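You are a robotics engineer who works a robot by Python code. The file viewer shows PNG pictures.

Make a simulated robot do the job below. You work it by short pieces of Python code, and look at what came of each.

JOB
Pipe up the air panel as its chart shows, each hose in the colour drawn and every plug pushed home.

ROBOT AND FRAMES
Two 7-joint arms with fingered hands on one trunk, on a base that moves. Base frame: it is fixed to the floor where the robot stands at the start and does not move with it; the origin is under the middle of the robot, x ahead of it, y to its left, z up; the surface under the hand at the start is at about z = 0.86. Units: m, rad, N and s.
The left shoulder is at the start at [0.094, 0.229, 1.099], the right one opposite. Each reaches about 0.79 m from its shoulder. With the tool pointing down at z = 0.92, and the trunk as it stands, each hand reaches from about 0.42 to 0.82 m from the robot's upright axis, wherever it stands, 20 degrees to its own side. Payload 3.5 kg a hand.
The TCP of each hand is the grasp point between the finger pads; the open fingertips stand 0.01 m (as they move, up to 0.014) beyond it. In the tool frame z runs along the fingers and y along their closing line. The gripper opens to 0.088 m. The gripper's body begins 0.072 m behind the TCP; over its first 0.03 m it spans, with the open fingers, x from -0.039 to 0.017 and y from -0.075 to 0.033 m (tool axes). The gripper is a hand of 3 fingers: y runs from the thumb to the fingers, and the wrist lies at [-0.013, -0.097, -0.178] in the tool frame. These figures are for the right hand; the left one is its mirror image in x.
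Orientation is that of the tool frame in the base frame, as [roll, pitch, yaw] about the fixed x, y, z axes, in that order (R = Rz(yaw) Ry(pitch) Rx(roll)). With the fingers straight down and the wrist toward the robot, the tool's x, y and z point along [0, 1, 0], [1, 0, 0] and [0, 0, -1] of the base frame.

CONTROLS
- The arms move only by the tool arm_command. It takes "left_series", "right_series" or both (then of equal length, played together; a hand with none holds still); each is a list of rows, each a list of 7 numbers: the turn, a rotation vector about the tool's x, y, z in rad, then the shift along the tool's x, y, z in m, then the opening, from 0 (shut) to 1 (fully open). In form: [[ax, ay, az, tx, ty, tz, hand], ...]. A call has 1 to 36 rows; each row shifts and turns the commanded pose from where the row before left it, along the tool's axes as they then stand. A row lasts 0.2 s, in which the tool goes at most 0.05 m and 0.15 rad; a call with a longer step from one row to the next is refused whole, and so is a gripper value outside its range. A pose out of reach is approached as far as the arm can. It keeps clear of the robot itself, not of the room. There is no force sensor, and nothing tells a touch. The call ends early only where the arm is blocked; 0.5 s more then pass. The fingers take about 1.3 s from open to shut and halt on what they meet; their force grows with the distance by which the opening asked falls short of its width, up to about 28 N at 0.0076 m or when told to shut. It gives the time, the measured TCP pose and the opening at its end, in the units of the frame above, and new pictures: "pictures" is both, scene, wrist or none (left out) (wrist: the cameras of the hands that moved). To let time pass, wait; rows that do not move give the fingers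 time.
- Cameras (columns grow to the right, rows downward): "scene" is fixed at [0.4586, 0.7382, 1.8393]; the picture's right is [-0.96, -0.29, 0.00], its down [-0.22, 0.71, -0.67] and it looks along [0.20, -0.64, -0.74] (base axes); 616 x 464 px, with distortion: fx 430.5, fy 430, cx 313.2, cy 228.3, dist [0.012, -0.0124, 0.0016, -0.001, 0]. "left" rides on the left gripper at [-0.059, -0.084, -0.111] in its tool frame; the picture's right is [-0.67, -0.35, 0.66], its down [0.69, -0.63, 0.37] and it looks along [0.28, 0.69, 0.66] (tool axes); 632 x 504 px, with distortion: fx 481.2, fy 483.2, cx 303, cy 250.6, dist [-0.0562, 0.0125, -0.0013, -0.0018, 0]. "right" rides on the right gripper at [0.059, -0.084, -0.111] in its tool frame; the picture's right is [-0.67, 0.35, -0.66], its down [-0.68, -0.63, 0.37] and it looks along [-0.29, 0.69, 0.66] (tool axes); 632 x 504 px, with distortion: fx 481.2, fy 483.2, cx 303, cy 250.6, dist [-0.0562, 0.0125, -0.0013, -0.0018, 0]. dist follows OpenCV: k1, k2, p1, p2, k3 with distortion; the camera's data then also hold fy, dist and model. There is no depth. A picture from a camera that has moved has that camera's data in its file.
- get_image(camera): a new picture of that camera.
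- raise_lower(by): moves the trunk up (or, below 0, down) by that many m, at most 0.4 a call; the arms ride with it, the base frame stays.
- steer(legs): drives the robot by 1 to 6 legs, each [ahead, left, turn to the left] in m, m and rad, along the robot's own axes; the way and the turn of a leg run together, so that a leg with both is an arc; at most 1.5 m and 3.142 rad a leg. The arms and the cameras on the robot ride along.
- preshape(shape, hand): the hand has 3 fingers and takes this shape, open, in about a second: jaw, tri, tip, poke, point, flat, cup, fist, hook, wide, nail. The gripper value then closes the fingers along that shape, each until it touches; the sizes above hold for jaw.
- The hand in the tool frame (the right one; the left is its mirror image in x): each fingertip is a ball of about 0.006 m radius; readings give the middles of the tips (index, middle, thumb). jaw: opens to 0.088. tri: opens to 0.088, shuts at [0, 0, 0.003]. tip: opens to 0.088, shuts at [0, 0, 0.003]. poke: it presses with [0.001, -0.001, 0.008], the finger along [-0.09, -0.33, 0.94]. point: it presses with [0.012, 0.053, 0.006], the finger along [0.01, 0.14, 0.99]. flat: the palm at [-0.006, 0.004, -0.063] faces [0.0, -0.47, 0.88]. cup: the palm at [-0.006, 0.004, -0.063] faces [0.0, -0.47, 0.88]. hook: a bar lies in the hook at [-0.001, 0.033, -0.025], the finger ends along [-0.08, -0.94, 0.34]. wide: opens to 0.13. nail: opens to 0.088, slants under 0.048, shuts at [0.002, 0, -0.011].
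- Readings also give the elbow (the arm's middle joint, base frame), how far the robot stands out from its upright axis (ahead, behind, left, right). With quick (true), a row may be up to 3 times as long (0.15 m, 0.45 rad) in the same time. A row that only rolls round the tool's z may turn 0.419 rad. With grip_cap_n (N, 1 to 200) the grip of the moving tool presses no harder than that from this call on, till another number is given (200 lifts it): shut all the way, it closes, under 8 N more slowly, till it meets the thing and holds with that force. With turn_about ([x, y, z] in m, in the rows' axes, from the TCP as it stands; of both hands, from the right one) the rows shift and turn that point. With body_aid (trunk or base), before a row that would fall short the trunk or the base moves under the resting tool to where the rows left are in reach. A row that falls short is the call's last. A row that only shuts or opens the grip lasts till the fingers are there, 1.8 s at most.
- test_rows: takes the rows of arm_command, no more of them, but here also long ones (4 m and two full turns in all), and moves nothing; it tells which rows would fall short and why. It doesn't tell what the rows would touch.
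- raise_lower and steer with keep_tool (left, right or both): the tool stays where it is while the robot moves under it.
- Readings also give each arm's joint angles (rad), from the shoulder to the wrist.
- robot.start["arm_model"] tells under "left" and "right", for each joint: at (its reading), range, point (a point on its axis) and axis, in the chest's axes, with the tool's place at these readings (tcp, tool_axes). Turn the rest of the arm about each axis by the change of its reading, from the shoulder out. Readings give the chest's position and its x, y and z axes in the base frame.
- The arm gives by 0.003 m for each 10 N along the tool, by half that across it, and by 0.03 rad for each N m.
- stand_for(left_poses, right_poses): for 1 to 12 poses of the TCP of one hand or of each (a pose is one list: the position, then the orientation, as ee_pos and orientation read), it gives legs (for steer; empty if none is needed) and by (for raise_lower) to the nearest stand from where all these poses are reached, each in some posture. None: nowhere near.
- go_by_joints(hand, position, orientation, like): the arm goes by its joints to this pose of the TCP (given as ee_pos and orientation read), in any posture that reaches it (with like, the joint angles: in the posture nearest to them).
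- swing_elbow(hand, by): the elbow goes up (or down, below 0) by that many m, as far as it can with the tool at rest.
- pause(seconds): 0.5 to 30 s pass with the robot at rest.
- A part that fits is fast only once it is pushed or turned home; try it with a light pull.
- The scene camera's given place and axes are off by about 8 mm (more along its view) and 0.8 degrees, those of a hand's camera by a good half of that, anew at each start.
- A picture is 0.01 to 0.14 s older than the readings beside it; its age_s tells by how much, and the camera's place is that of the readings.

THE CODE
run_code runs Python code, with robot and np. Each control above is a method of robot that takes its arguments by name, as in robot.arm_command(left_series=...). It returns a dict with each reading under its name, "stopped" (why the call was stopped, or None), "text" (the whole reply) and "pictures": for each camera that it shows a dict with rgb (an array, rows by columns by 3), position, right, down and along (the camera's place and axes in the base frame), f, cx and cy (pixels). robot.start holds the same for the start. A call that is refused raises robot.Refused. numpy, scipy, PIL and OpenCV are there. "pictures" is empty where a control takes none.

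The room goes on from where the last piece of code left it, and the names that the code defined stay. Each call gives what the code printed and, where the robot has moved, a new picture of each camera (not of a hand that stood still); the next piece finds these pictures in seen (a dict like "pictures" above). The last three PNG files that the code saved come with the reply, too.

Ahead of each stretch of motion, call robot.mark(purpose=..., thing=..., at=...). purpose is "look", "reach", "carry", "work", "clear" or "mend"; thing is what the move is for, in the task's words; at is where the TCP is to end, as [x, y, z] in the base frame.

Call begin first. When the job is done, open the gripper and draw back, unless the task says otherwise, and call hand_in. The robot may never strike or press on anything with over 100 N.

Request:
begin()

```text
The code runs in /workdir/runs/start0.
time: 0.0
left_ee_pos: [0.3753, 0.1544, 1.32]
left_orientation: [-3.14, 0.001, 1.571]
left_opening: 0.0878
left_shape: jaw
left_fingertips: [[-0.0052, 0.0487, 0.002], [0.0085, 0.0504, 0.0031], [0.0001, -0.0505, 0.0006]]
left_joint angles: [2.855, 1.246, -1.431, 1.641, 2.862, -2.358, 1.934]
left_elbow: [0.2037, 0.3859, 1.3292]
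right_ee_pos: [0.4184, -0.2079, 1.2655]
right_orientation: [-3.14, 0.0, 1.571]
right_opening: 0.0874
right_shape: jaw
right_fingertips: [[0.0051, 0.0493, 0.0018], [-0.0089, 0.0501, 0.0031], [0.0005, -0.0508, 0.0009]]
right_joint angles: [2.52, 1.407, -1.204, 1.791, 2.688, -2.321, 1.847]
right_elbow: [0.226, -0.4355, 1.2767]
trunk travel left (down, up): [-0.155, 0.3]
robot x, y, heading: [-0.0016, 0.0016, 0.003]
stands out: [0.482, 0.233, 0.454, 0.503]
chest position: [0.0439, 0.0004, 1.0717]
chest axes: [[0.9715, 0.0001, -0.2372], [0.0, 1.0, 0.0002], [0.2372, -0.0002, 0.9715]]
at 0 s; pictures: scene, right, left
```

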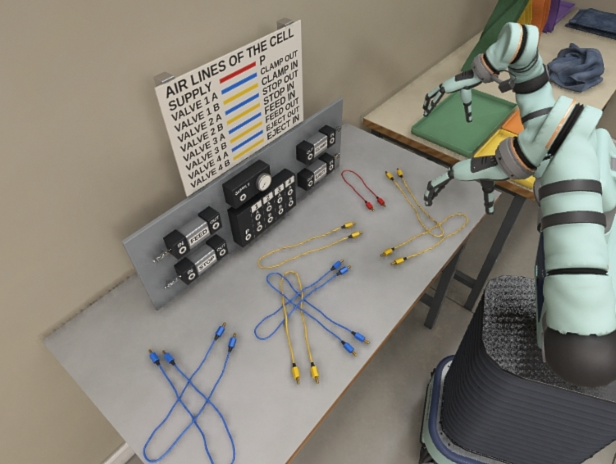

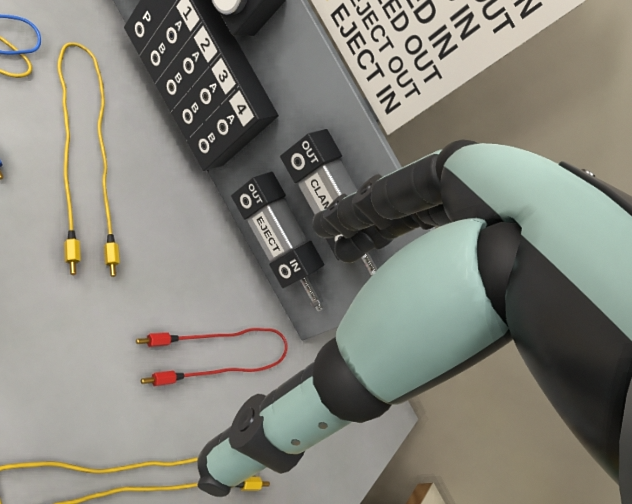

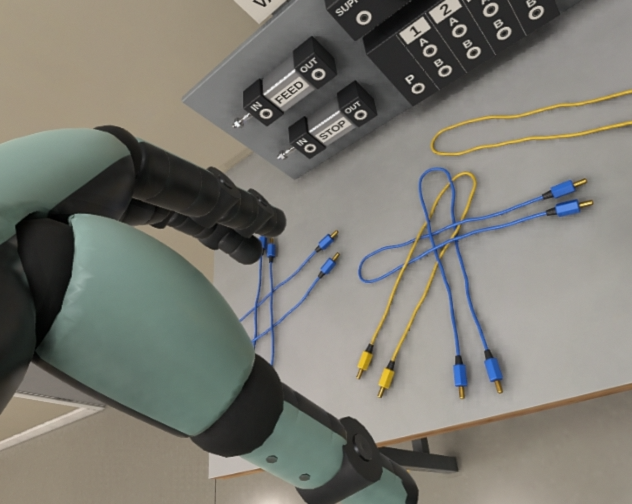

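```python
import cv2, json
from PIL import Image
S=robot.start
print(S.keys())
for k,v in S['pictures'].items():
    print(k,{a:(b if a!='rgb' else b.shape) for a,b in v.items()})
print(S['arm_model'])
def crop(img,box,scale,name):
    x0,y0,x1,y1=box
    im=Image.fromarray(img[y0:y1,x0:x1]).resize((int((x1-x0)*scale),int((y1-y0)*scale)),Image.LANCZOS)
    im.save(name)
sc=S['pictures']['scene']['rgb']
crop(sc,(140,10,360,210),5,'a.png')
crop(sc,(110,110,360,320),5,'b.png')
crop(sc,(120,150,480,464),3.4,'c.png')
```

```text
dict_keys(['stopped', 'text', 'time', 'left_ee_pos', 'left_orientation', 'left_opening', 'left_shape', 'left_fingertips', 'left_joint angles', 'left_elbow', 'right_ee_pos', 'right_orientation', 'right_opening', 'right_shape', 'right_fingertips', 'right_joint angles', 'right_elbow', 'trunk travel left (down, up)', 'robot x, y, heading', 'stands out', 'chest position', 'chest axes', 'pictures', 'arm_model'])
scene {'position': array([0.4586, 0.7382, 1.8393]), 'right': array([-0.9555, -0.2949,  0.    ]), 'down': array([-0.2178,  0.7057, -0.6743]), 'along': array([ 0.1988, -0.6443, -0.7385]), 'f': 430.5, 'cx': 313.2, 'cy': 228.3, 'fy': 430.0, 'dist': array([ 0.012 , -0.0124,  0.0016, -0.001 ,  0.    ]), 'model': 'radial', 'age_s': 0.096, 'rgb': (464, 616, 3)}
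right {'position': array([ 0.334 , -0.1495,  1.3769]), 'right': array([ 0.3515, -0.6699,  0.6539]), 'down': array([-0.6287, -0.6865, -0.3653]), 'along': array([ 0.6937, -0.2827, -0.6625]), 'f': 481.2, 'cx': 303.0, 'cy': 250.6, 'fy': 483.2, 'dist': array([-0.0562,  0.0125, -0.0013, -0.0018,  0.    ]), 'model': 'radial', 'age_s': 0.043, 'rgb': (504, 632, 3)}
left {'position': array([0.292 , 0.0959, 1.4307]), 'right': array([-0.3481, -0.6706, -0.6551]), 'down': array([-0.6299,  0.6848, -0.3664]), 'along': array([ 0.6943,  0.2851, -0.6608]), 'f': 481.2, 'cx': 303.0, 'cy': 250.6, 'fy': 483.2, 'dist': array([-0.0562,  0.0125, -0.0013, -0.0018,  0.    ]), 'model': 'radial', 'age_s': 0.051, 'rgb': (504, 632, 3)}
{'left': {'at': [2.85449, 1.24617, -1.43152, 1.64113, 2.86251, -2.35829, 1.93417], 'range': [[-1.15192, 2.96706], [-0.40143, 2.56563], [-2.56563, 2.56563], [0.03491, 2.51327], [-2.86234, 2.86234], [-2.86234, 2.86234], [-3.00197, 3.00197]], 'point': [[0.0366, 0.1733, 0.0006], [0.0421, 0.2291, 0.0379], [0.0569, 0.2842, 0.108], [0.094, 0.3897, 0.2889], [0.1063, 0.3294, 0.3625], [0.122, 0.1674, 0.4688], [0.1647, 0.1674, 0.4341]], 'axis': [[0.0008, -0.9554, -0.2953], [-0.9599, -0.0836, 0.2677], [-0.1633, -0.6093, -0.7759], [0.9822, -0.0266, -0.1858], [-0.0808, 0.8334, -0.5468], [-0.8985, 0.3073, -0.3135], [-0.7764, 0.0008, 0.6303]], 'slides': [False, False, False, False, False, False, False], 'tcp': [0.2588, 0.1546, 0.3196], 'tool_axes': [[0.0, 1.0, -0.0013], [0.9706, 0.0004, 0.2407], [0.2407, -0.0013, -0.9706]]}, 'right': {'at': [2.5206, 1.40674, -1.20358, 1.79053, 2.68798, -2.32129, 1.84708], 'range': [[-1.15192, 2.96706], [-0.40143, 2.56563], [-2.56563, 2.56563], [0.03491, 2.51327], [-2.86234, 2.86234], [-2.86234, 2.86234], [-3.00197, 3.00197]], 'point': [[0.0366, -0.1728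, 0.0007], [0.0481, -0.2295, 0.0352], [0.0714, -0.2969, 0.0906], [0.1314, -0.4352, 0.2407], [0.1519, -0.3781, 0.3151], [0.1772, -0.221, 0.4267], [0.2199, -0.221, 0.3919]], 'axis': [[-0.0009, -0.9553, 0.2957], [0.815, -0.1721, -0.5534], [0.2585, -0.7466, 0.613], [-0.9468, -0.0701, 0.314], [0.1305, 0.8084, 0.5741], [0.9139, 0.2371, 0.3296], [0.7751, 0.0004, -0.6318]], 'slides': [False, False, False, False, False, False, False], 'tcp': [0.3138, -0.2082, 0.2771], 'tool_axes': [[-0.0009, 1.0, -0.0004], [0.9711, 0.0009, 0.2388], [0.2388, -0.0002, -0.9711]]}}
at 0 s; pictures: a.png, b.png, c.png
```

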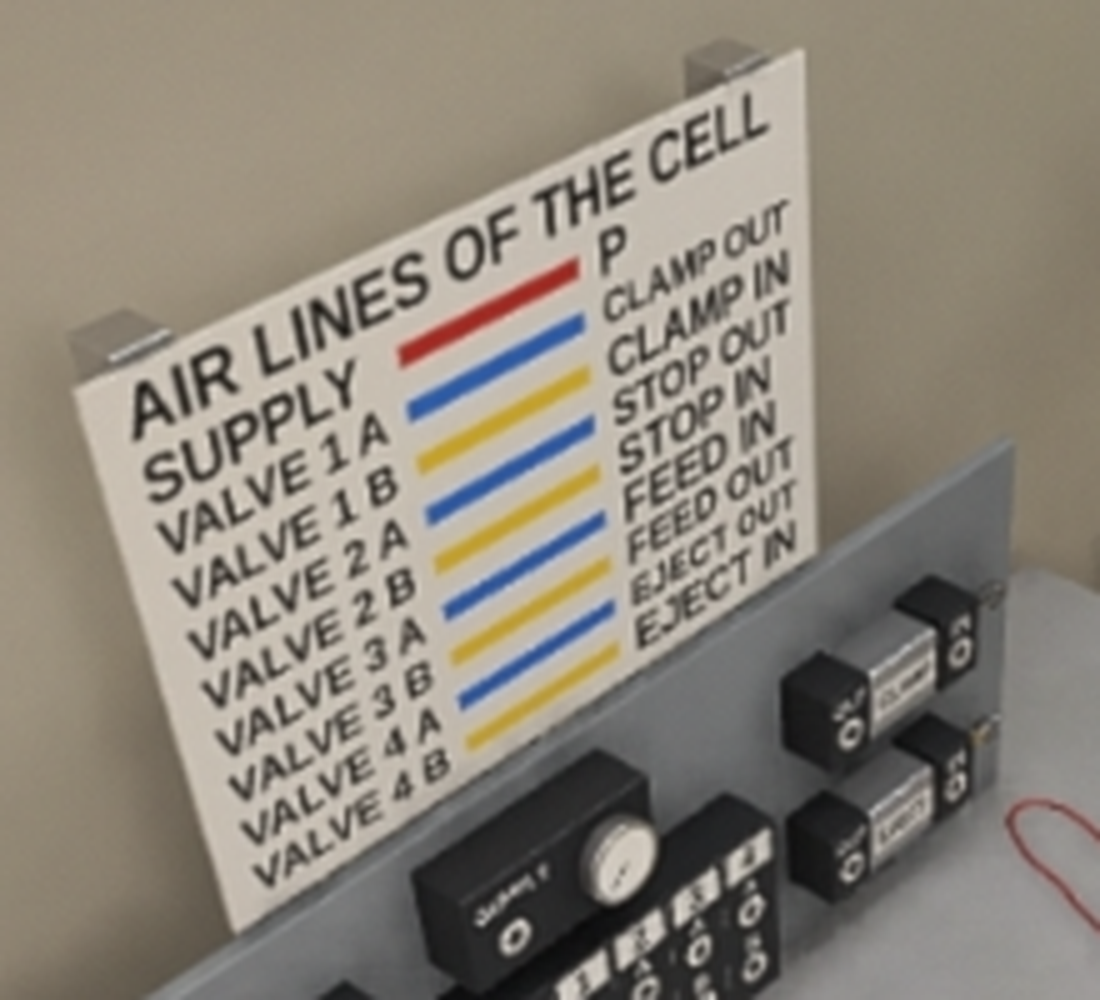

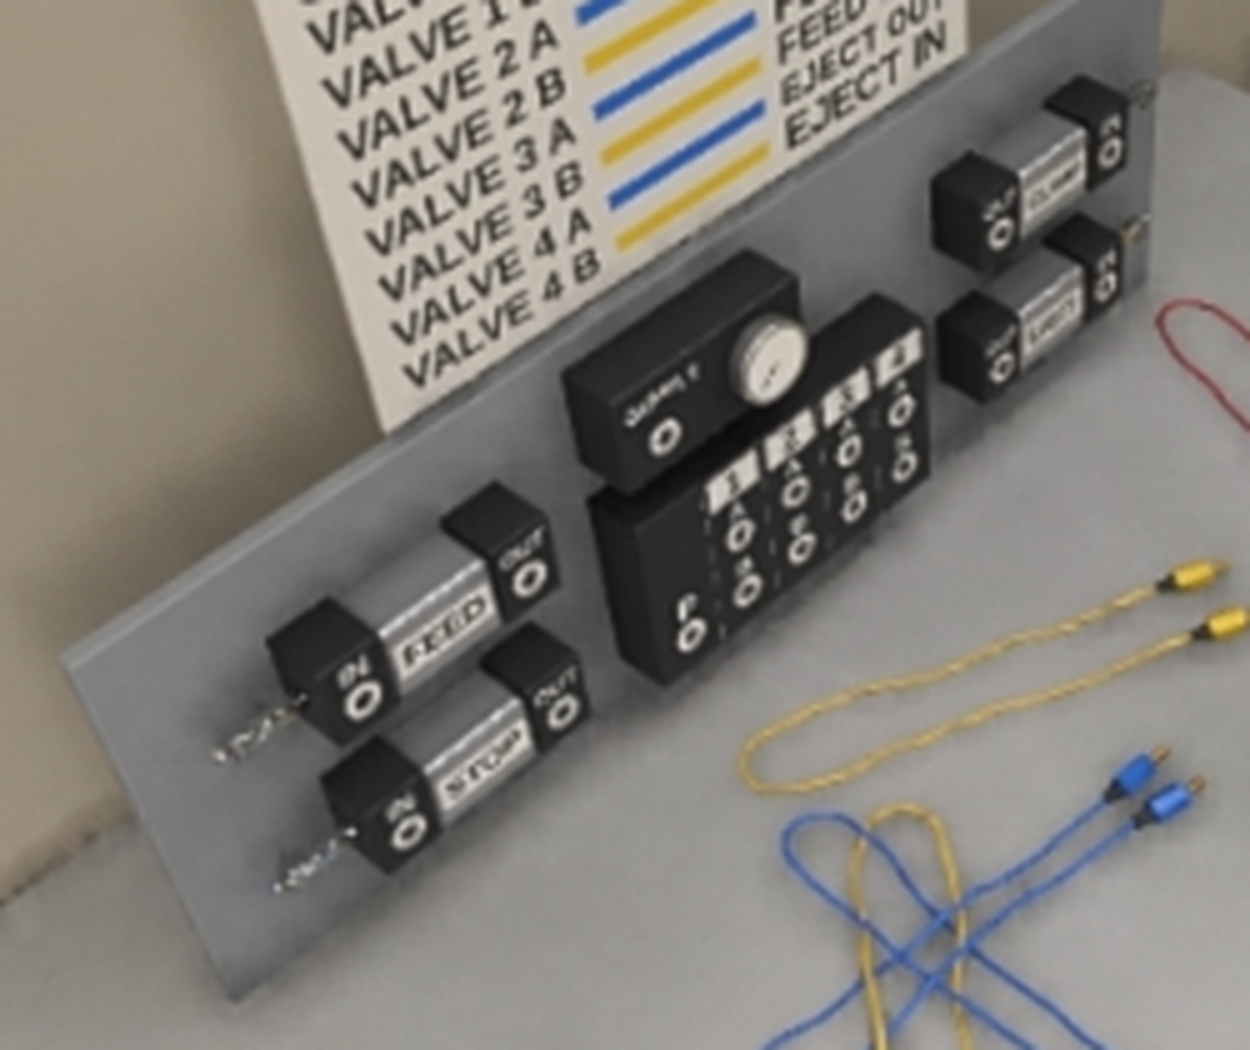

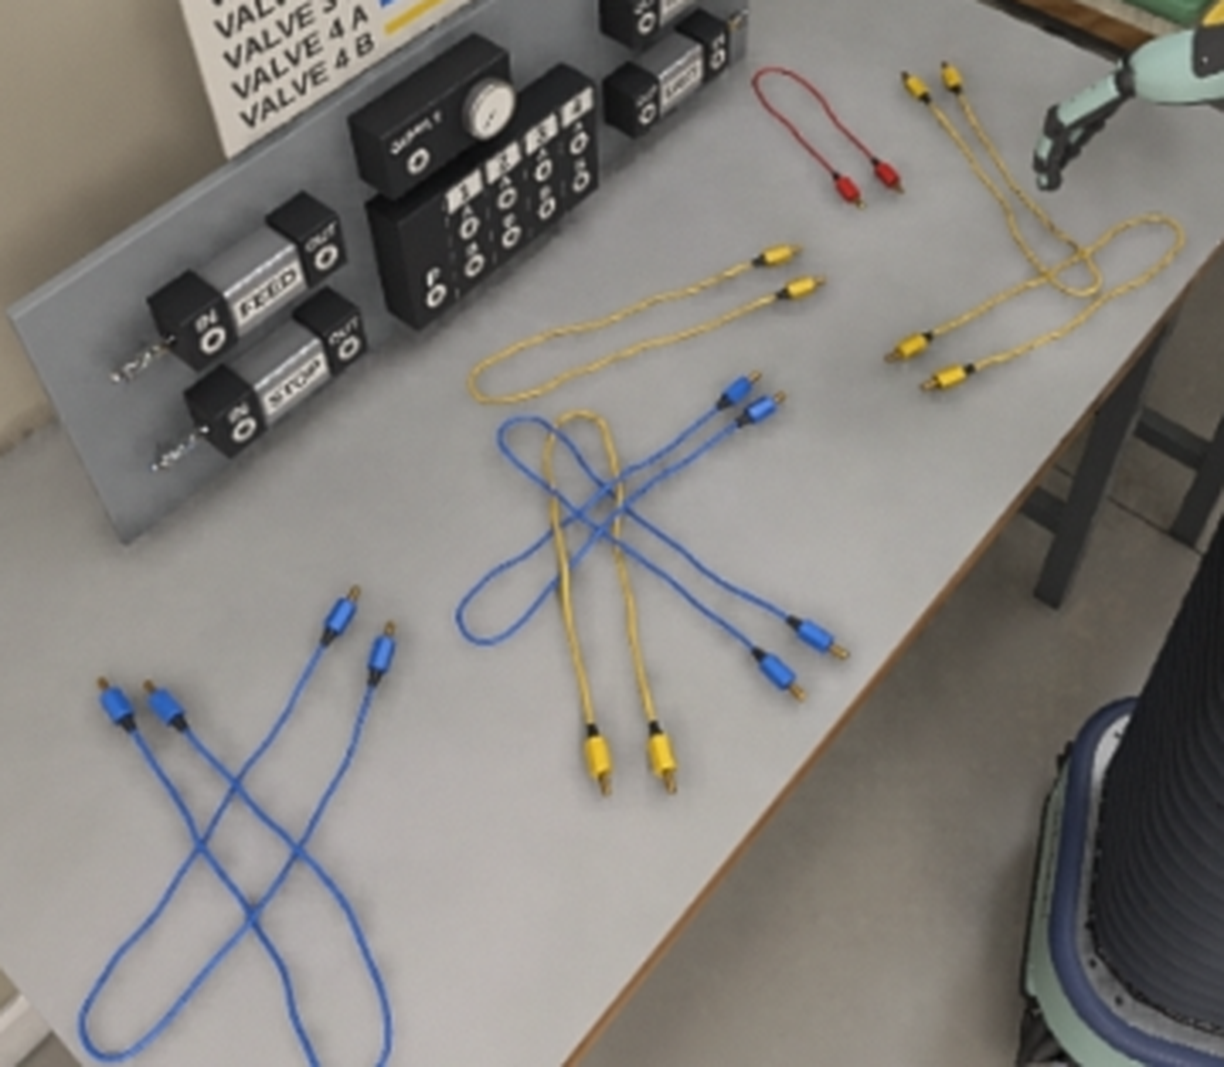

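```python
from scipy.spatial.transform import Rotation as Rot
from scipy.optimize import least_squares
np.set_printoptions(precision=4,suppress=True,linewidth=150)
P0=S['pictures']
def camK(c): return np.array([[c['f'],0,c['cx']],[0,c['fy'],c['cy']],[0,0,1.]])
def camR(c):
    R=np.array([c['right'],c['down'],c['along']]).T
    u,s,vt=np.linalg.svd(R); return u@vt
def ray(c,uv):
    p=cv2.undistortPoints(np.array(uv,float).reshape(-1,1,2),camK(c),np.array(c['dist'])).reshape(-1,2)
    d=np.c_[p,np.ones(len(p))]@camR(c).T
    d/=np.linalg.norm(d,axis=1)[:,None]
    return d if np.ndim(uv)>1 else d[0]
def proj(c,X):
    Xc=(np.atleast_2d(X)-c['position'])@camR(c)
    uv,_=cv2.projectPoints(Xc.reshape(-1,1,3),np.zeros(3),np.zeros(3),camK(c),np.array(c['dist']))
    uv=uv.reshape(-1,2)
    return uv if np.ndim(X)>1 else uv[0]
def onz(c,uv,z):
    d=ray(c,uv); t=(z-c['position'][2])/d[...,2]
    return c['position']+d*np.asarray(t)[...,None]
def tri(obs):
    A=np.zeros((3,3));b=np.zeros(3)
    for c,uv in obs:
        d=ray(c,uv);M=np.eye(3)-np.outer(d,d);A+=M;b+=M@c['position']
    X=np.linalg.solve(A,b)
    return X,[np.round(proj(c,X)-np.array(uv),1) for c,uv in obs]
def gcrop(img,box,scale,name,step=10,marks=None):
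    x0,y0,x1,y1=[int(v) for v in box]
    x0=max(x0,0);y0=max(y0,0);x1=min(x1,img.shape[1]);y1=min(y1,img.shape[0])
    im=cv2.resize(img[y0:y1,x0:x1],None,fx=scale,fy=scale,interpolation=cv2.INTER_CUBIC).copy()
    for x in range((x0//step+1)*step,x1,step):
        X=int((x-x0+.5)*scale); cv2.line(im,(X,0),(X,8),(255,0,255),1)
        if x%(2*step)==0: cv2.putText(im,str(x),(X-12,20),cv2.FONT_HERSHEY_SIMPLEX,.4,(255,0,255),1)
    for y in range((y0//step+1)*step,y1,step):
        Y=int((y-y0+.5)*scale); cv2.line(im,(0,Y),(8,Y),(255,0,255),1)
        if y%(2*step)==0: cv2.putText(im,str(y),(10,Y+4),cv2.FONT_HERSHEY_SIMPLEX,.4,(255,0,255),1)
    if marks is not None:
        for u,v in marks:
            if np.isfinite(u) and abs(u)<5000 and abs(v)<5000:
                cv2.drawMarker(im,(int((u-x0+.5)*scale),int((v-y0+.5)*scale)),(0,255,0),cv2.MARKER_CROSS,9,1)
    if name: Image.fromarray(im).save(name)
    return im
gcrop(P0['right']['rgb'],(40,0,360,400),3,'a.png')
gcrop(P0['left']['rgb'],(220,0,632,200),3,'b.png')
gcrop(P0['left']['rgb'],(230,150,632,420),3,'c.png')
```

```text
at 0 s; pictures: a.png, b.png, c.png
```

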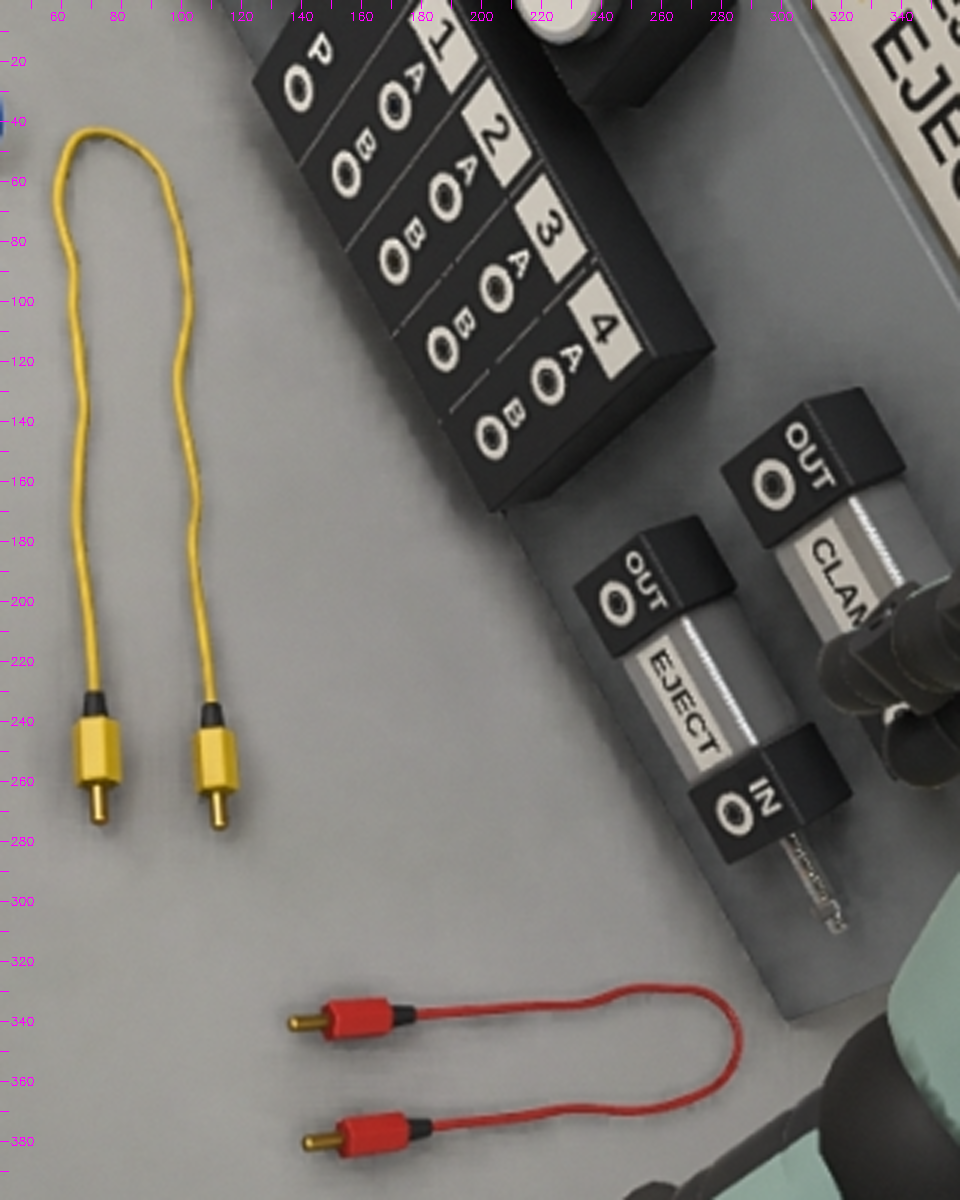

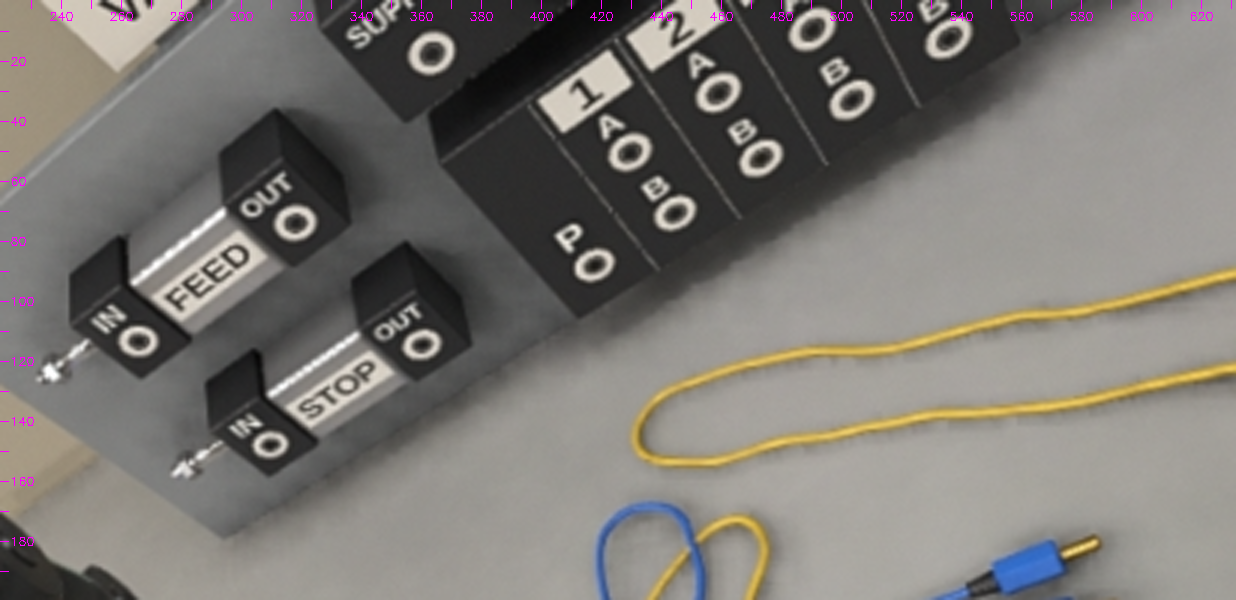

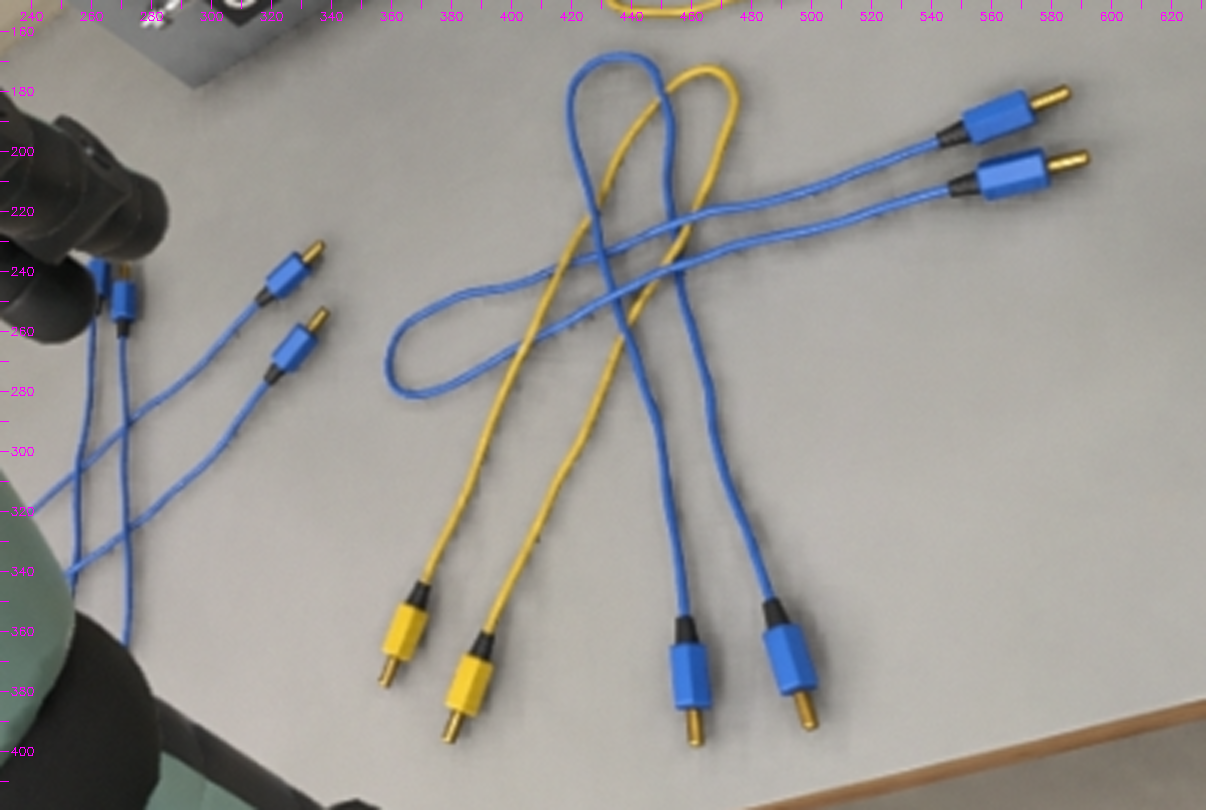

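```python
from scipy import ndimage as ndi
def ringfit(img,uv,r0,show=False):
    # fit an elliptical bright ring to the picture around uv
    g=img.astype(float).mean(2)
    u,v=uv; R=int(r0*1.35)+1
    ys,xs=np.mgrid[int(round(v))-R:int(round(v))+R+1,int(round(u))-R:int(round(u))+R+1]
    ok=(xs>=0)&(ys>=0)&(xs<g.shape[1])&(ys<g.shape[0])&((xs-u)**2+(ys-v)**2<=(R+.3)**2)
    xs=xs[ok];ys=ys[ok];val=g[ys,xs]
    def mod(p):
        cu,cv,a,b,c,lo,hi,s,k=p
        dx=xs-cu;dy=ys-cv
        rr=np.sqrt((a*dx+b*dy)**2+(b*dx+c*dy)**2+1e-9)
        f=lambda t:1/(1+np.exp(-np.clip(t,-30,30)))
        return lo+(hi-lo)*f((1-rr)*r0/s)*f((rr-k)*r0/s)
    p0=[u,v,1/r0,0,1/r0,np.percentile(val,10),np.percentile(val,95),.4,.55]
    r=least_squares(lambda p:mod(p)-val,p0,loss='soft_l1',f_scale=15)
    p=r.x; M=np.array([[p[2],p[3]],[p[3],p[4]]]); ax=1/np.linalg.eigvalsh(M)
    return p[:2],ax,p[8],np.sqrt(np.mean(r.fun**2))
obs0={'right':{'P':(139,29),'1A':(171,34),'1B':(155,57),'2A':(188,64),'2B':(171,86),'3A':(205,95),'3B':(187,115),'4A':(222,126),'4B':(203,145),'CO':(297,161),'EO':(245,200),'EI':(284,271)},
'left':{'S':(363,17),'P':(417.5,87.5),'1A':(429,50),'1B':(444.5,70),'2A':(459,30),'2B':(473,52),'3A':(490,9),'3B':(503,33),'4B':(535.5,12),'FO':(318,73.5),'FI':(265.5,113),'SO':(360,114),'SI':(309.5,147.5)},
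'scene':{k:(110+x/5-.5,110+y/5-.5) for k,(x,y) in {'S':(665,437),'P':(691,637),'1A':(740,535),'1B':(747,590),'2A':(795,491),'2B':(801,547),'3A':(849,449),'3B':(853,505),'4A':(901,410),'4B':(904,465),'CO':(1000,233),'CI':(1109,153),'EO':(1001,367),'EI':(1105,286),'FO':(529,577),'FI':(364,702),'SO':(562,712),'SI':(408,832)}.items()}}
O={}
for cn,d in obs0.items():
    O[cn]={}
    for k,uv in d.items():
        c,ax,kk,e=ringfit(P0[cn]['rgb'],uv,3.2 if cn=='scene' else 7)
        O[cn][k]=c
        print(cn,k,np.round(c,2),np.round(c-uv,1),np.round(ax,1),round(kk,2),round(e,1))
for k in O['scene']:
    ob=[(P0[cn],O[cn][k]) for cn in O if k in O[cn]]
    if len(ob)>1: print(k,*tri(ob))
```

```text
right P [139.07  28.94] [ 0.1 -0.1] [7.7 4.5] 0.57 9.0
right 1A [171.14  34.9 ] [0.1 0.9] [8.1 5.1] 0.57 17.5
right 1B [154.94  57.64] [-0.1  0.6] [7.6 4.6] 0.59 25.7
right 2A [188.01  65.22] [0.  1.2] [8.  5.2] 0.58 22.1
right 2B [170.98  86.61] [-0.   0.6] [7.6 4.7] 0.59 26.1
right 3A [205.07  95.8 ] [0.1 0.8] [7.9 5.3] 0.57 22.0
right 3B [187.14 115.83] [0.1 0.8] [7.5 4.8] 0.57 27.2
right 4A [222.2  126.63] [0.2 0.6] [7.8 5.3] 0.6 22.2
right 4B [203.47 145.25] [0.5 0.3] [7.3 5. ] 0.57 25.7
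right CO [297.48 161.03] [0.5 0. ] [8.4 6.6] 0.58 9.3
right EO [245.34 200.65] [0.3 0.6] [7.5 5.3] 0.57 16.5
right EI [284.4  270.86] [ 0.4 -0.1] [7.3 5.4] 0.58 17.7
left S [363.48  17.29] [0.5 0.3] [7.7 6.6] 0.56 7.9
left P [417.68  87.89] [0.2 0.4] [6.7 4.9] 0.56 18.8
left 1A [429.56  50.31] [0.6 0.3] [7.3 5.6] 0.56 27.8
left 1B [444.62  70.59] [0.1 0.6] [7.  5.1] 0.56 30.7
left 2A [459.05  30.42] [0.  0.4] [7.8 5.7] 0.56 24.0
left 2B [473.23  52.26] [0.2 0.3] [7.5 5.3] 0.56 28.3
left 3A [490.35   9.31] [0.4 0.3] [8.4 6. ] 0.56 19.0
left 3B [503.57  32.85] [ 0.6 -0.1] [8.  5.4] 0.55 28.1
left 4B [535.85  12.26] [0.4 0.3] [8.4 5.6] 0.57 27.8
left FO [318.    73.86] [-0.   0.4] [6.8 5.6] 0.56 11.2
left FI [265.69 113.27] [0.2 0.3] [6.3 4.9] 0.55 19.7
left SO [360.21 114.46] [0.2 0.5] [6.2 4.7] 0.54 24.7
left SI [309.67 147.8 ] [0.2 0.3] [-5.7  4.2] 0.54 30.6
scene S [242.57 196.91] [0.1 0. ] [3.7 2.3] 0.48 8.8
scene P [247.79 236.5 ] [ 0.1 -0.4] [3.3 1.9] 0.54 27.9
scene 1A [257.52 216.46] [ 0. -0.] [3.2 2. ] 0.49 18.8
scene 1B [259.1  227.57] [0.2 0.1] [2.8 1.6] 0.81 21.5
scene 2A [268.69 207.88] [0.2 0.2] [3.  1.9] 0.58 20.7
scene 2B [269.58 218.11] [-0.1 -0.8] [4.6 2.5] 0.15 24.0
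scene 3A [279.4  199.65] [0.1 0.4] [1.3 0.8] 2.52 17.7
scene 3B [280.16 209.69] [ 0.1 -0.8] [4.8 2.2] 0.06 21.4
scene 4A [289.78 191.68] [0.1 0.2] [3.  1.7] 0.57 16.5
scene 4B [290.45 202.77] [0.1 0.3] [3.1 1.8] 0.46 22.1
scene CO [309.74 156.21] [0.2 0.1] [3.3 2. ] 0.4 25.2
scene CI [331.69 139.99] [ 0.4 -0.1] [3.  1.7] 0.46 19.9
scene EO [309.94 181.42] [ 0.2 -1.5] [0.6 0.3] 1.01 28.0
scene EI [314.1  171.98] [-16.4   5.3] [-0.  -0.1] 15.63 33.3
scene FO [215.43 225.24] [0.1 0.3] [3.9 2.5] 0.45 21.8
scene FI [182.22 249.54] [-0.1 -0.4] [4.1 2.7] 0.52 14.6
scene SO [222.1  251.92] [0.2 0. ] [3.7 2.3] 0.42 22.3
scene SI [191.36 275.91] [0.3 0. ] [3.8 2.3] 0.51 26.0
S [0.872  0.0177 1.0817] [array([0.9, 5.8]), array([-0.5, -2.7])]
P [0.877 0.02  0.928] [array([-0. , -1.8]), array([2.7, 4.8]), array([-1. , -2.3])]
1A [ 0.859  -0.0214  0.9743] [array([ 0.1, -1.8]), array([2.6, 5.4]), array([-0.9, -2.4])]
1B [ 0.8592 -0.0213  0.9285] [array([-0.1, -1.5]), array([2.5, 5.1]), array([-1. , -2.4])]
2A [ 0.8413 -0.0626  0.9747] [array([ 0.1, -1.5]), array([2.4, 5.7]), array([-0.8, -2.4])]
2B [ 0.842  -0.063   0.9296] [array([ 0.5, -1.4]), array([2.1, 4.7]), array([-0.7, -1.9])]
3A [ 0.8236 -0.1036  0.9752] [array([-0.1, -1.3]), array([2.1, 6.1]), array([-0.8, -2.5])]
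3B [ 0.8237 -0.104   0.9308] [array([ 0.4, -1.3]), array([1.9, 4.8]), array([-0.6, -1.9])]
4A [ 0.8053 -0.1438  0.9709] [array([-2.9,  0.9]), array([-0.5, -1.1])]
4B [ 0.8059 -0.1444  0.9303] [array([-0.5, -0.8]), array([1.7, 6. ]), array([-0.8, -2.6])]
CO [ 0.7685 -0.2278  1.0486] [array([-3. ,  0.8]), array([-0.4, -1.1])]
EO [ 0.7685 -0.2284  0.9478] [array([-1.7,  0.5]), array([-0.3, -0.6])]
EI [ 0.7916 -0.3491  0.8825] [array([-1.1,  0.4]), array([-0.2, -0.5])]
FO [0.9101 0.1079 1.055 ] [array([1. , 4.9]), array([-0.7, -2.6])]
FI [0.9498 0.2036 1.0557] [array([1. , 4.2]), array([-0.8, -2.6])]
SO [0.9102 0.1082 0.9506] [array([0.9, 4.6]), array([-0.8, -2.5])]
SI [0.9504 0.2039 0.9508] [array([0.9, 4. ]), array([-0.9, -2.4])]
at 0 s; pictures: none, as the robot has not moved
```

```python
gcrop(sc,(325,155,480,285),7,'a.png')
gcrop(sc,(240,245,385,395),7,'b.png')
gcrop(sc,(130,310,260,464),7,'c.png')
```

```text
at 0 s; pictures: a.png, b.png, c.png
```

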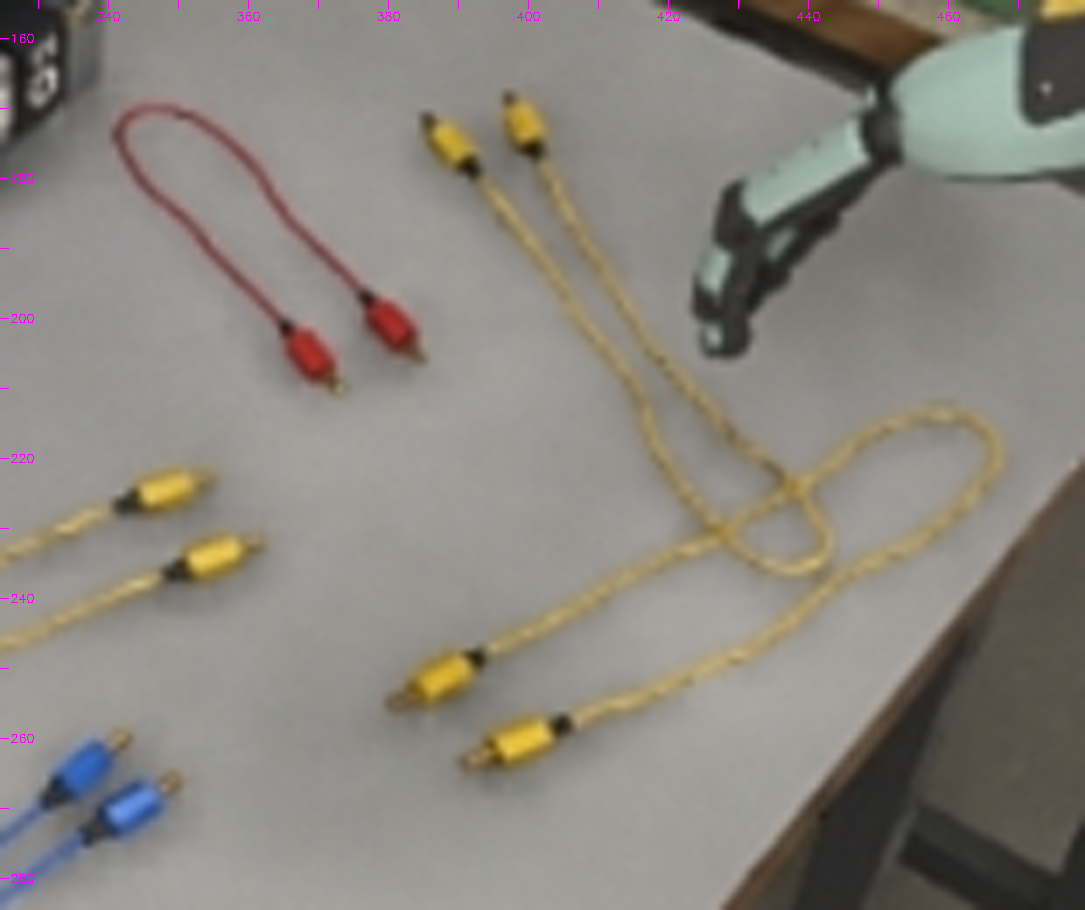

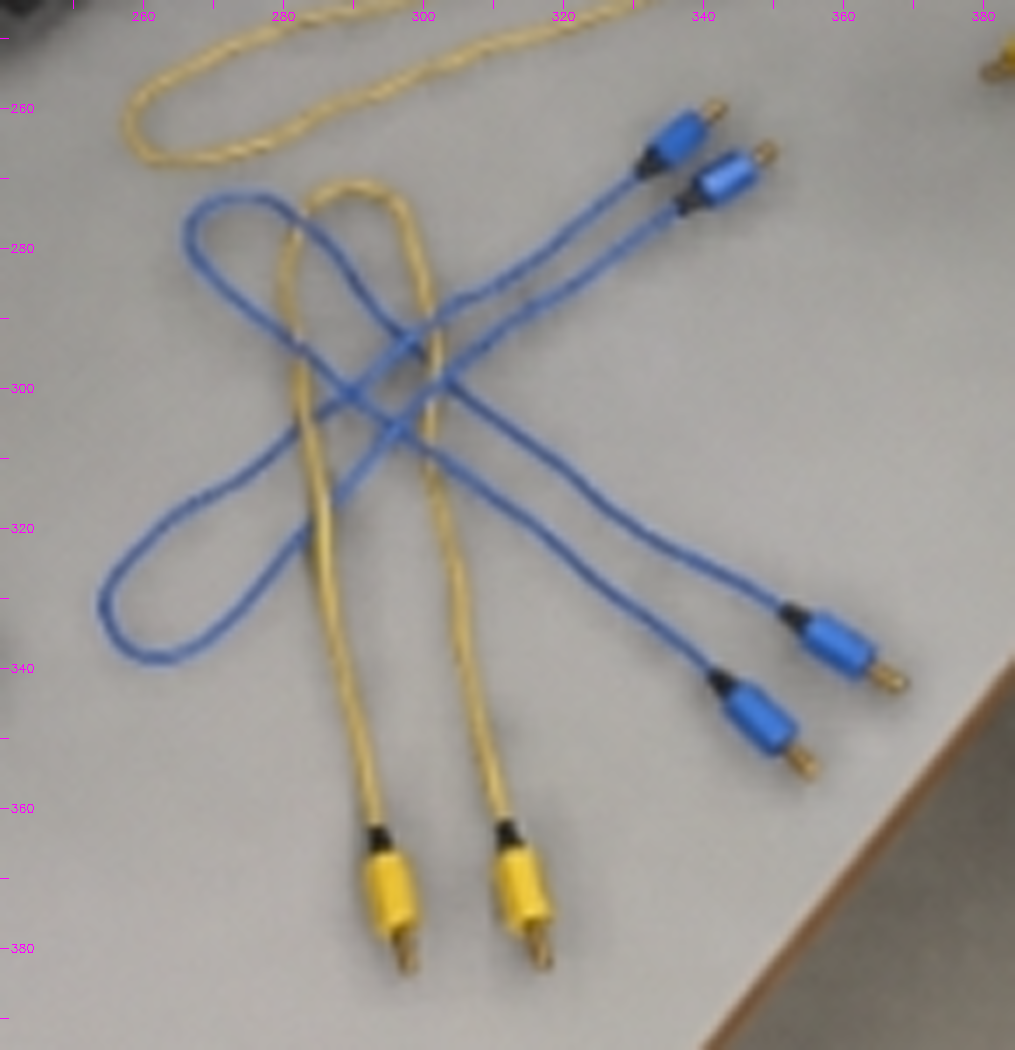

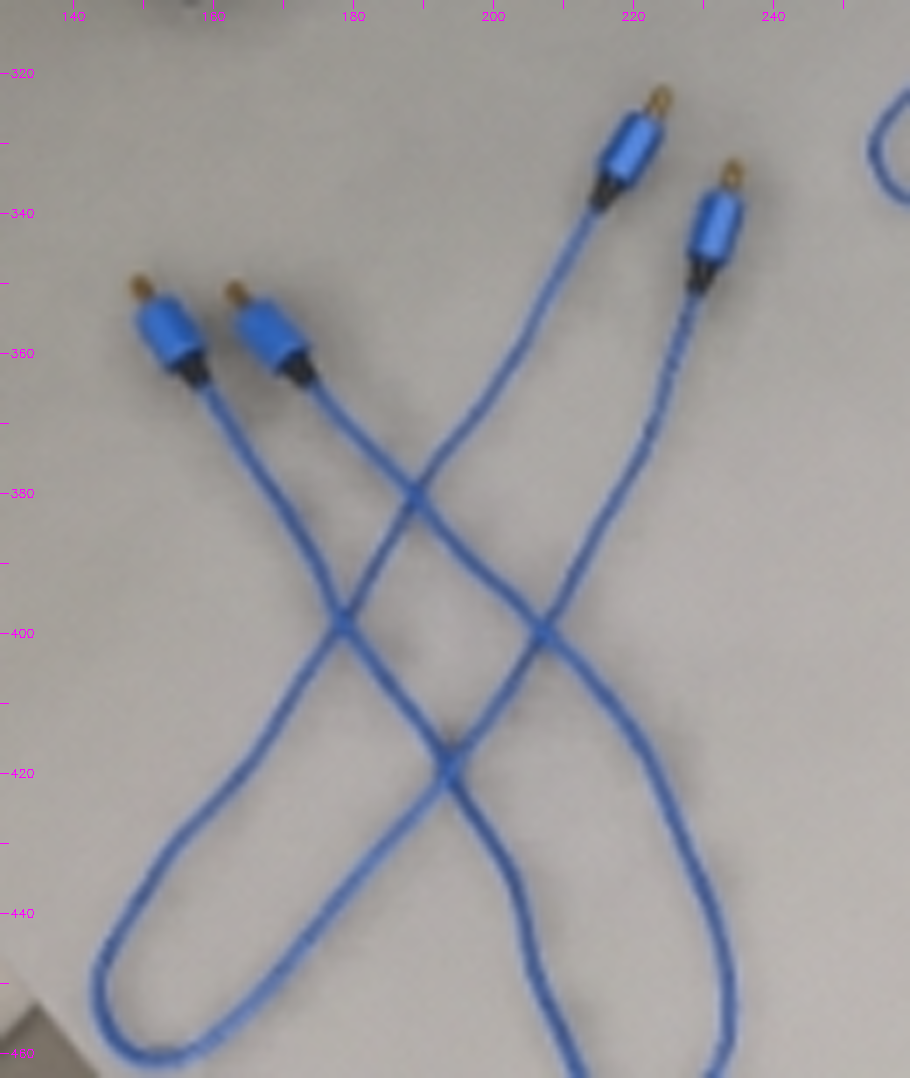

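```python
def cv(o,s,x,y): return np.array([o[0]+x/s-.5,o[1]+y/s-.5])
A=((325,155),7);B=((240,245),7);C=((130,310),7)
# tip , boot end
pl={'scene':{'R1':(cv(*A,342,390),cv(*A,283,322)),'R2':(cv(*A,422,360),cv(*A,363,293)),
'Y1a':(cv(*A,214,478),cv(*A,116,506)),'Y1b':(cv(*A,263,543),cv(*A,165,573)),
'Y2a':(cv(*A,426,117),cv(*A,476,173)),'Y2b':(cv(*A,507,94),cv(*A,537,155)),
'Y3a':(cv(*A,389,705),cv(*A,485,655)),'Y3b':(cv(*A,463,766),cv(*A,570,721)),
'B1a':(cv(*B,724,104),cv(*B,640,172)),'B1b':(cv(*B,776,148),cv(*B,678,208)),
'B2a':(cv(*B,906,686),cv(*B,782,610)),'B2b':(cv(*B,815,773),cv(*B,712,674)),
'Y4a':(cv(*B,408,972),cv(*B,376,828)),'Y4b':(cv(*B,545,968),cv(*B,504,822)),
'B3a':(cv(*C,665,89),cv(*C,597,208)),'B3b':(cv(*C,735,162),cv(*C,698,293)),
'B4a':(cv(*C,137,279),cv(*C,202,385)),'B4b':(cv(*C,231,285),cv(*C,310,385))}}
Ra=((40,0),3);Lc=((230,150),3)
pl['right']={'Y1b':(cv(*Ra,99,823),cv(*Ra,94,692)),'Y1a':(cv(*Ra,221,828),cv(*Ra,210,703)),'R1':(cv(*Ra,290,1023),cv(*Ra,416,1014)),'R2':(cv(*Ra,304,1142),cv(*Ra,432,1127))}
pl['left']={'B1a':(cv(*Lc,1069,92),cv(*Lc,938,140)),'B1b':(cv(*Lc,1088,157),cv(*Lc,949,187)),'B2a':(cv(*Lc,812,727),cv(*Lc,771,600)),'B2b':(cv(*Lc,697,744),cv(*Lc,684,618)),
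'Y4a':(cv(*Lc,384,684),cv(*Lc,424,584)),'Y4b':(cv(*Lc,450,741),cv(*Lc,487,633)),'B3a':(cv(*Lc,322,243),cv(*Lc,259,303)),'B3b':(cv(*Lc,326,310),cv(*Lc,268,382))}
for k in ['1B','2B','3A','3B','EO','EI','P']: O['scene'][k]=np.array(obs0['scene'][k])+[.1,0]
def corr(c,d):
    c=dict(c);R=camR(c);c['position']=c['position']+R@d[:3];R=R@Rot.from_rotvec(d[3:]).as_matrix()
    c['right'],c['down'],c['along']=R.T;return c
ports=list(O['scene'].keys()); plugs=list(pl['scene'].keys())
cams=['scene','left','right']
def portpos(pp):
    x0,y0,yaw,zA,zB,pitch,zS,lS,zhi,zlo,lFO,lFI,lCO,lCI,dcyl,dS=pp
    n=np.array([np.cos(yaw),np.sin(yaw),0]);l=np.array([-np.sin(yaw),np.cos(yaw),0]);o=np.array([x0,y0,0]);U=np.array([0,0,1.])
    d={'P':o+2*pitch*l+zB*U,'S':o+lS*l+zS*U+dS*n}
    for i in range(4):
        d[f'{i+1}A']=o+(1-i)*pitch*l+zA*U;d[f'{i+1}B']=o+(1-i)*pitch*l+zB*U
    for k,ll,z in [('FO',lFO,zhi),('FI',lFI,zhi),('SO',lFO,zlo),('SI',lFI,zlo),('CO',lCO,zhi),('CI',lCI,zhi),('EO',lCO,zlo),('EI',lCI,zlo)]:
        d[k]=o+ll*l+z*U+dcyl*n
    return d,n,l
pp0=[.841,-.063,-.41,.975,.93,.045,1.08,.09,1.055,.95,.185,.29,-.185,-.29,0,0]
x0=np.r_[np.zeros(18),pp0,.868,.055,np.concatenate([np.r_[onz(P0['scene'],pl['scene'][k][0],.868)[:2],0] for k in plugs])]
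for i,k in enumerate(plugs):
    d=onz(P0['scene'],pl['scene'][k][0],.868)-onz(P0['scene'],pl['scene'][k][1],.868); x0[36+3*i+2]=np.arctan2(d[1],d[0])
def res(x):
    r=[]
    cs={cn:corr(P0[cn],x[6*i:6*i+6]) for i,cn in enumerate(cams)}
    for i,cn in enumerate(cams):
        s=1 if cn=='scene' else .55
        r+=list(x[6*i:6*i+3]/(.006*s));r+=list(x[6*i+3:6*i+6]/(.01*s))
    pd,n,l=portpos(x[18:34]);z,L=x[34:36]
    for cn in cams:
        ks=list(O[cn]);r+=list(((proj(cs[cn],np.array([pd[k] for k in ks]))-np.array([O[cn][k] for k in ks]))/(.3 if cn=='scene' else .2)).ravel())
        for k,(a,b) in pl[cn].items():
            i=plugs.index(k);px,py,h=x[36+3*i:39+3*i];t=np.array([px,py,z]);e=t-L*np.array([np.cos(h),np.sin(h),0])
            r+=list(((proj(cs[cn],np.array([t,e]))-np.array([a,b]))/.6).ravel())
    return np.array(r)
sol=least_squares(res,x0);x=sol.x
print(np.sqrt(np.mean(sol.fun**2)));print(x[:18].reshape(3,6));print(x[18:36])
CORR={cn:x[6*i:6*i+6] for i,cn in enumerate(cams)}
PP=x[18:34].copy();PORT,N,Lv=portpos(PP);UP=np.array([0,0,1.])
for k in PORT: print(k,PORT[k])
PLUG={}
for i,k in enumerate(plugs):
    px,py,h=x[36+3*i:39+3*i];c=np.array([px,py,x[34]])-.03*np.array([np.cos(h),np.sin(h),0]);PLUG[k]=(c,h)
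    print(k,c,round(np.degrees(h)),'panel frame n,l',np.round([(c-PORT['2B'])@N,(c-PORT['2B'])@Lv],3),round(np.degrees(h-PP[2])))
SC=corr(P0['scene'],CORR['scene'])
for uv in [(44,340),(130,458),(289,463),(455,247),(470,222),(350,125),(157,309),(339,165)]:
    p=onz(SC,uv,x[34]-.008);print(uv,p,np.round([(p-PORT['2B'])@N,(p-PORT['2B'])@Lv],3))
```

```text
0.41332219318688834
[[ 0.0014 -0.0001  0.      0.0049 -0.0069 -0.0071]
 [ 0.0002  0.0004  0.007  -0.0064  0.0068  0.0018]
 [ 0.0031  0.0022 -0.0056 -0.0005 -0.0008  0.0016]]
[ 0.8479 -0.0638 -0.3894  0.9692  0.9231  0.0452  1.0735  0.0854  1.0465  0.9412  0.1838  0.2881 -0.1836 -0.2878  0.0001  0.0003  0.8693  0.0508]
P [0.8822 0.0198 0.9231]
S [0.8806 0.0151 1.0735]
1A [ 0.8651 -0.022   0.9692]
1B [ 0.8651 -0.022   0.9231]
2A [ 0.8479 -0.0638  0.9692]
2B [ 0.8479 -0.0638  0.9231]
3A [ 0.8308 -0.1056  0.9692]
3B [ 0.8308 -0.1056  0.9231]
4A [ 0.8136 -0.1473  0.9692]
4B [ 0.8136 -0.1473  0.9231]
FO [0.9177 0.1062 1.0465]
FI [0.9574 0.2028 1.0465]
SO [0.9177 0.1062 0.9412]
SI [0.9574 0.2028 0.9412]
CO [ 0.7783 -0.2336  1.0465]
CI [ 0.7387 -0.3301  1.0465]
EO [ 0.7783 -0.2336  0.9412]
EI [ 0.7387 -0.3301  0.9412]
R1 [ 0.5926 -0.268   0.8693] 134 panel frame n,l [-0.159 -0.286] 156
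R2 [ 0.5608 -0.2988  0.8693] 133 panel frame n,l [-0.176 -0.326] 156
Y1a [ 0.6354 -0.1587  0.8693] -137 panel frame n,l [-0.161 -0.169] -114
Y1b [ 0.6053 -0.1266  0.8693] -138 panel frame n,l [-0.201 -0.15 ] -115
Y2a [ 0.5534 -0.4292  0.8693] -49 panel frame n,l [-0.134 -0.45 ] -27
Y2b [ 0.5236 -0.4549  0.8693] -63 panel frame n,l [-0.152 -0.485] -40
Y3a [ 0.4934 -0.0951  0.8693] 50 panel frame n,l [-0.316 -0.164] 72
Y3b [ 0.4556 -0.0714  0.8693] 44 panel frame n,l [-0.36  -0.156] 66
B1a [0.6253 0.0025 0.8693] -118 panel frame n,l [-0.231 -0.023] -95
B1b [0.6032 0.0153 0.8693] -126 panel frame n,l [-0.256 -0.02 ] -104
B2a [0.5118 0.1988 0.8693] 161 panel frame n,l [-0.411  0.115] 183
B2b [0.5309 0.2345 0.8693] 150 panel frame n,l [-0.406  0.156] 172
Y4a [0.6312 0.3319 0.8693] 121 panel frame n,l [-0.351  0.284] 144
Y4b [0.5898 0.3171 0.8693] 124 panel frame n,l [-0.383  0.254] 146
B3a [0.847  0.2944 0.8693] -92 panel frame n,l [-0.137  0.331] -70
B3b [0.8036 0.3132 0.8693] -81 panel frame n,l [-0.184  0.332] -58
B4a [0.9624 0.4035 0.8693] -33 panel frame n,l [-0.071  0.476] -10
B4b [0.9287 0.3938 0.8693] -28 panel frame n,l [-0.099  0.454] -6
(44, 340) [1.2541 0.4411 0.8613] [0.184 0.621]
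(130, 458) [0.8956 0.6078 0.8613] [-0.211  0.639]
(289, 463) [0.5797 0.5175 0.8613] [-0.469  0.436]
(455, 247) [ 0.3078 -0.1777  0.8613] [-0.456 -0.31 ]
(470, 222) [ 0.2724 -0.2967  0.8613] [-0.444 -0.434]
(350, 125) [ 0.7628 -0.6982  0.8613] [ 0.162 -0.619]
(157, 309) [1.0352 0.2783 0.8613] [0.043 0.388]
(339, 165) [ 0.7379 -0.4432  0.8613] [ 0.042 -0.393]
at 0 s; pictures: none, as the robot has not moved
```

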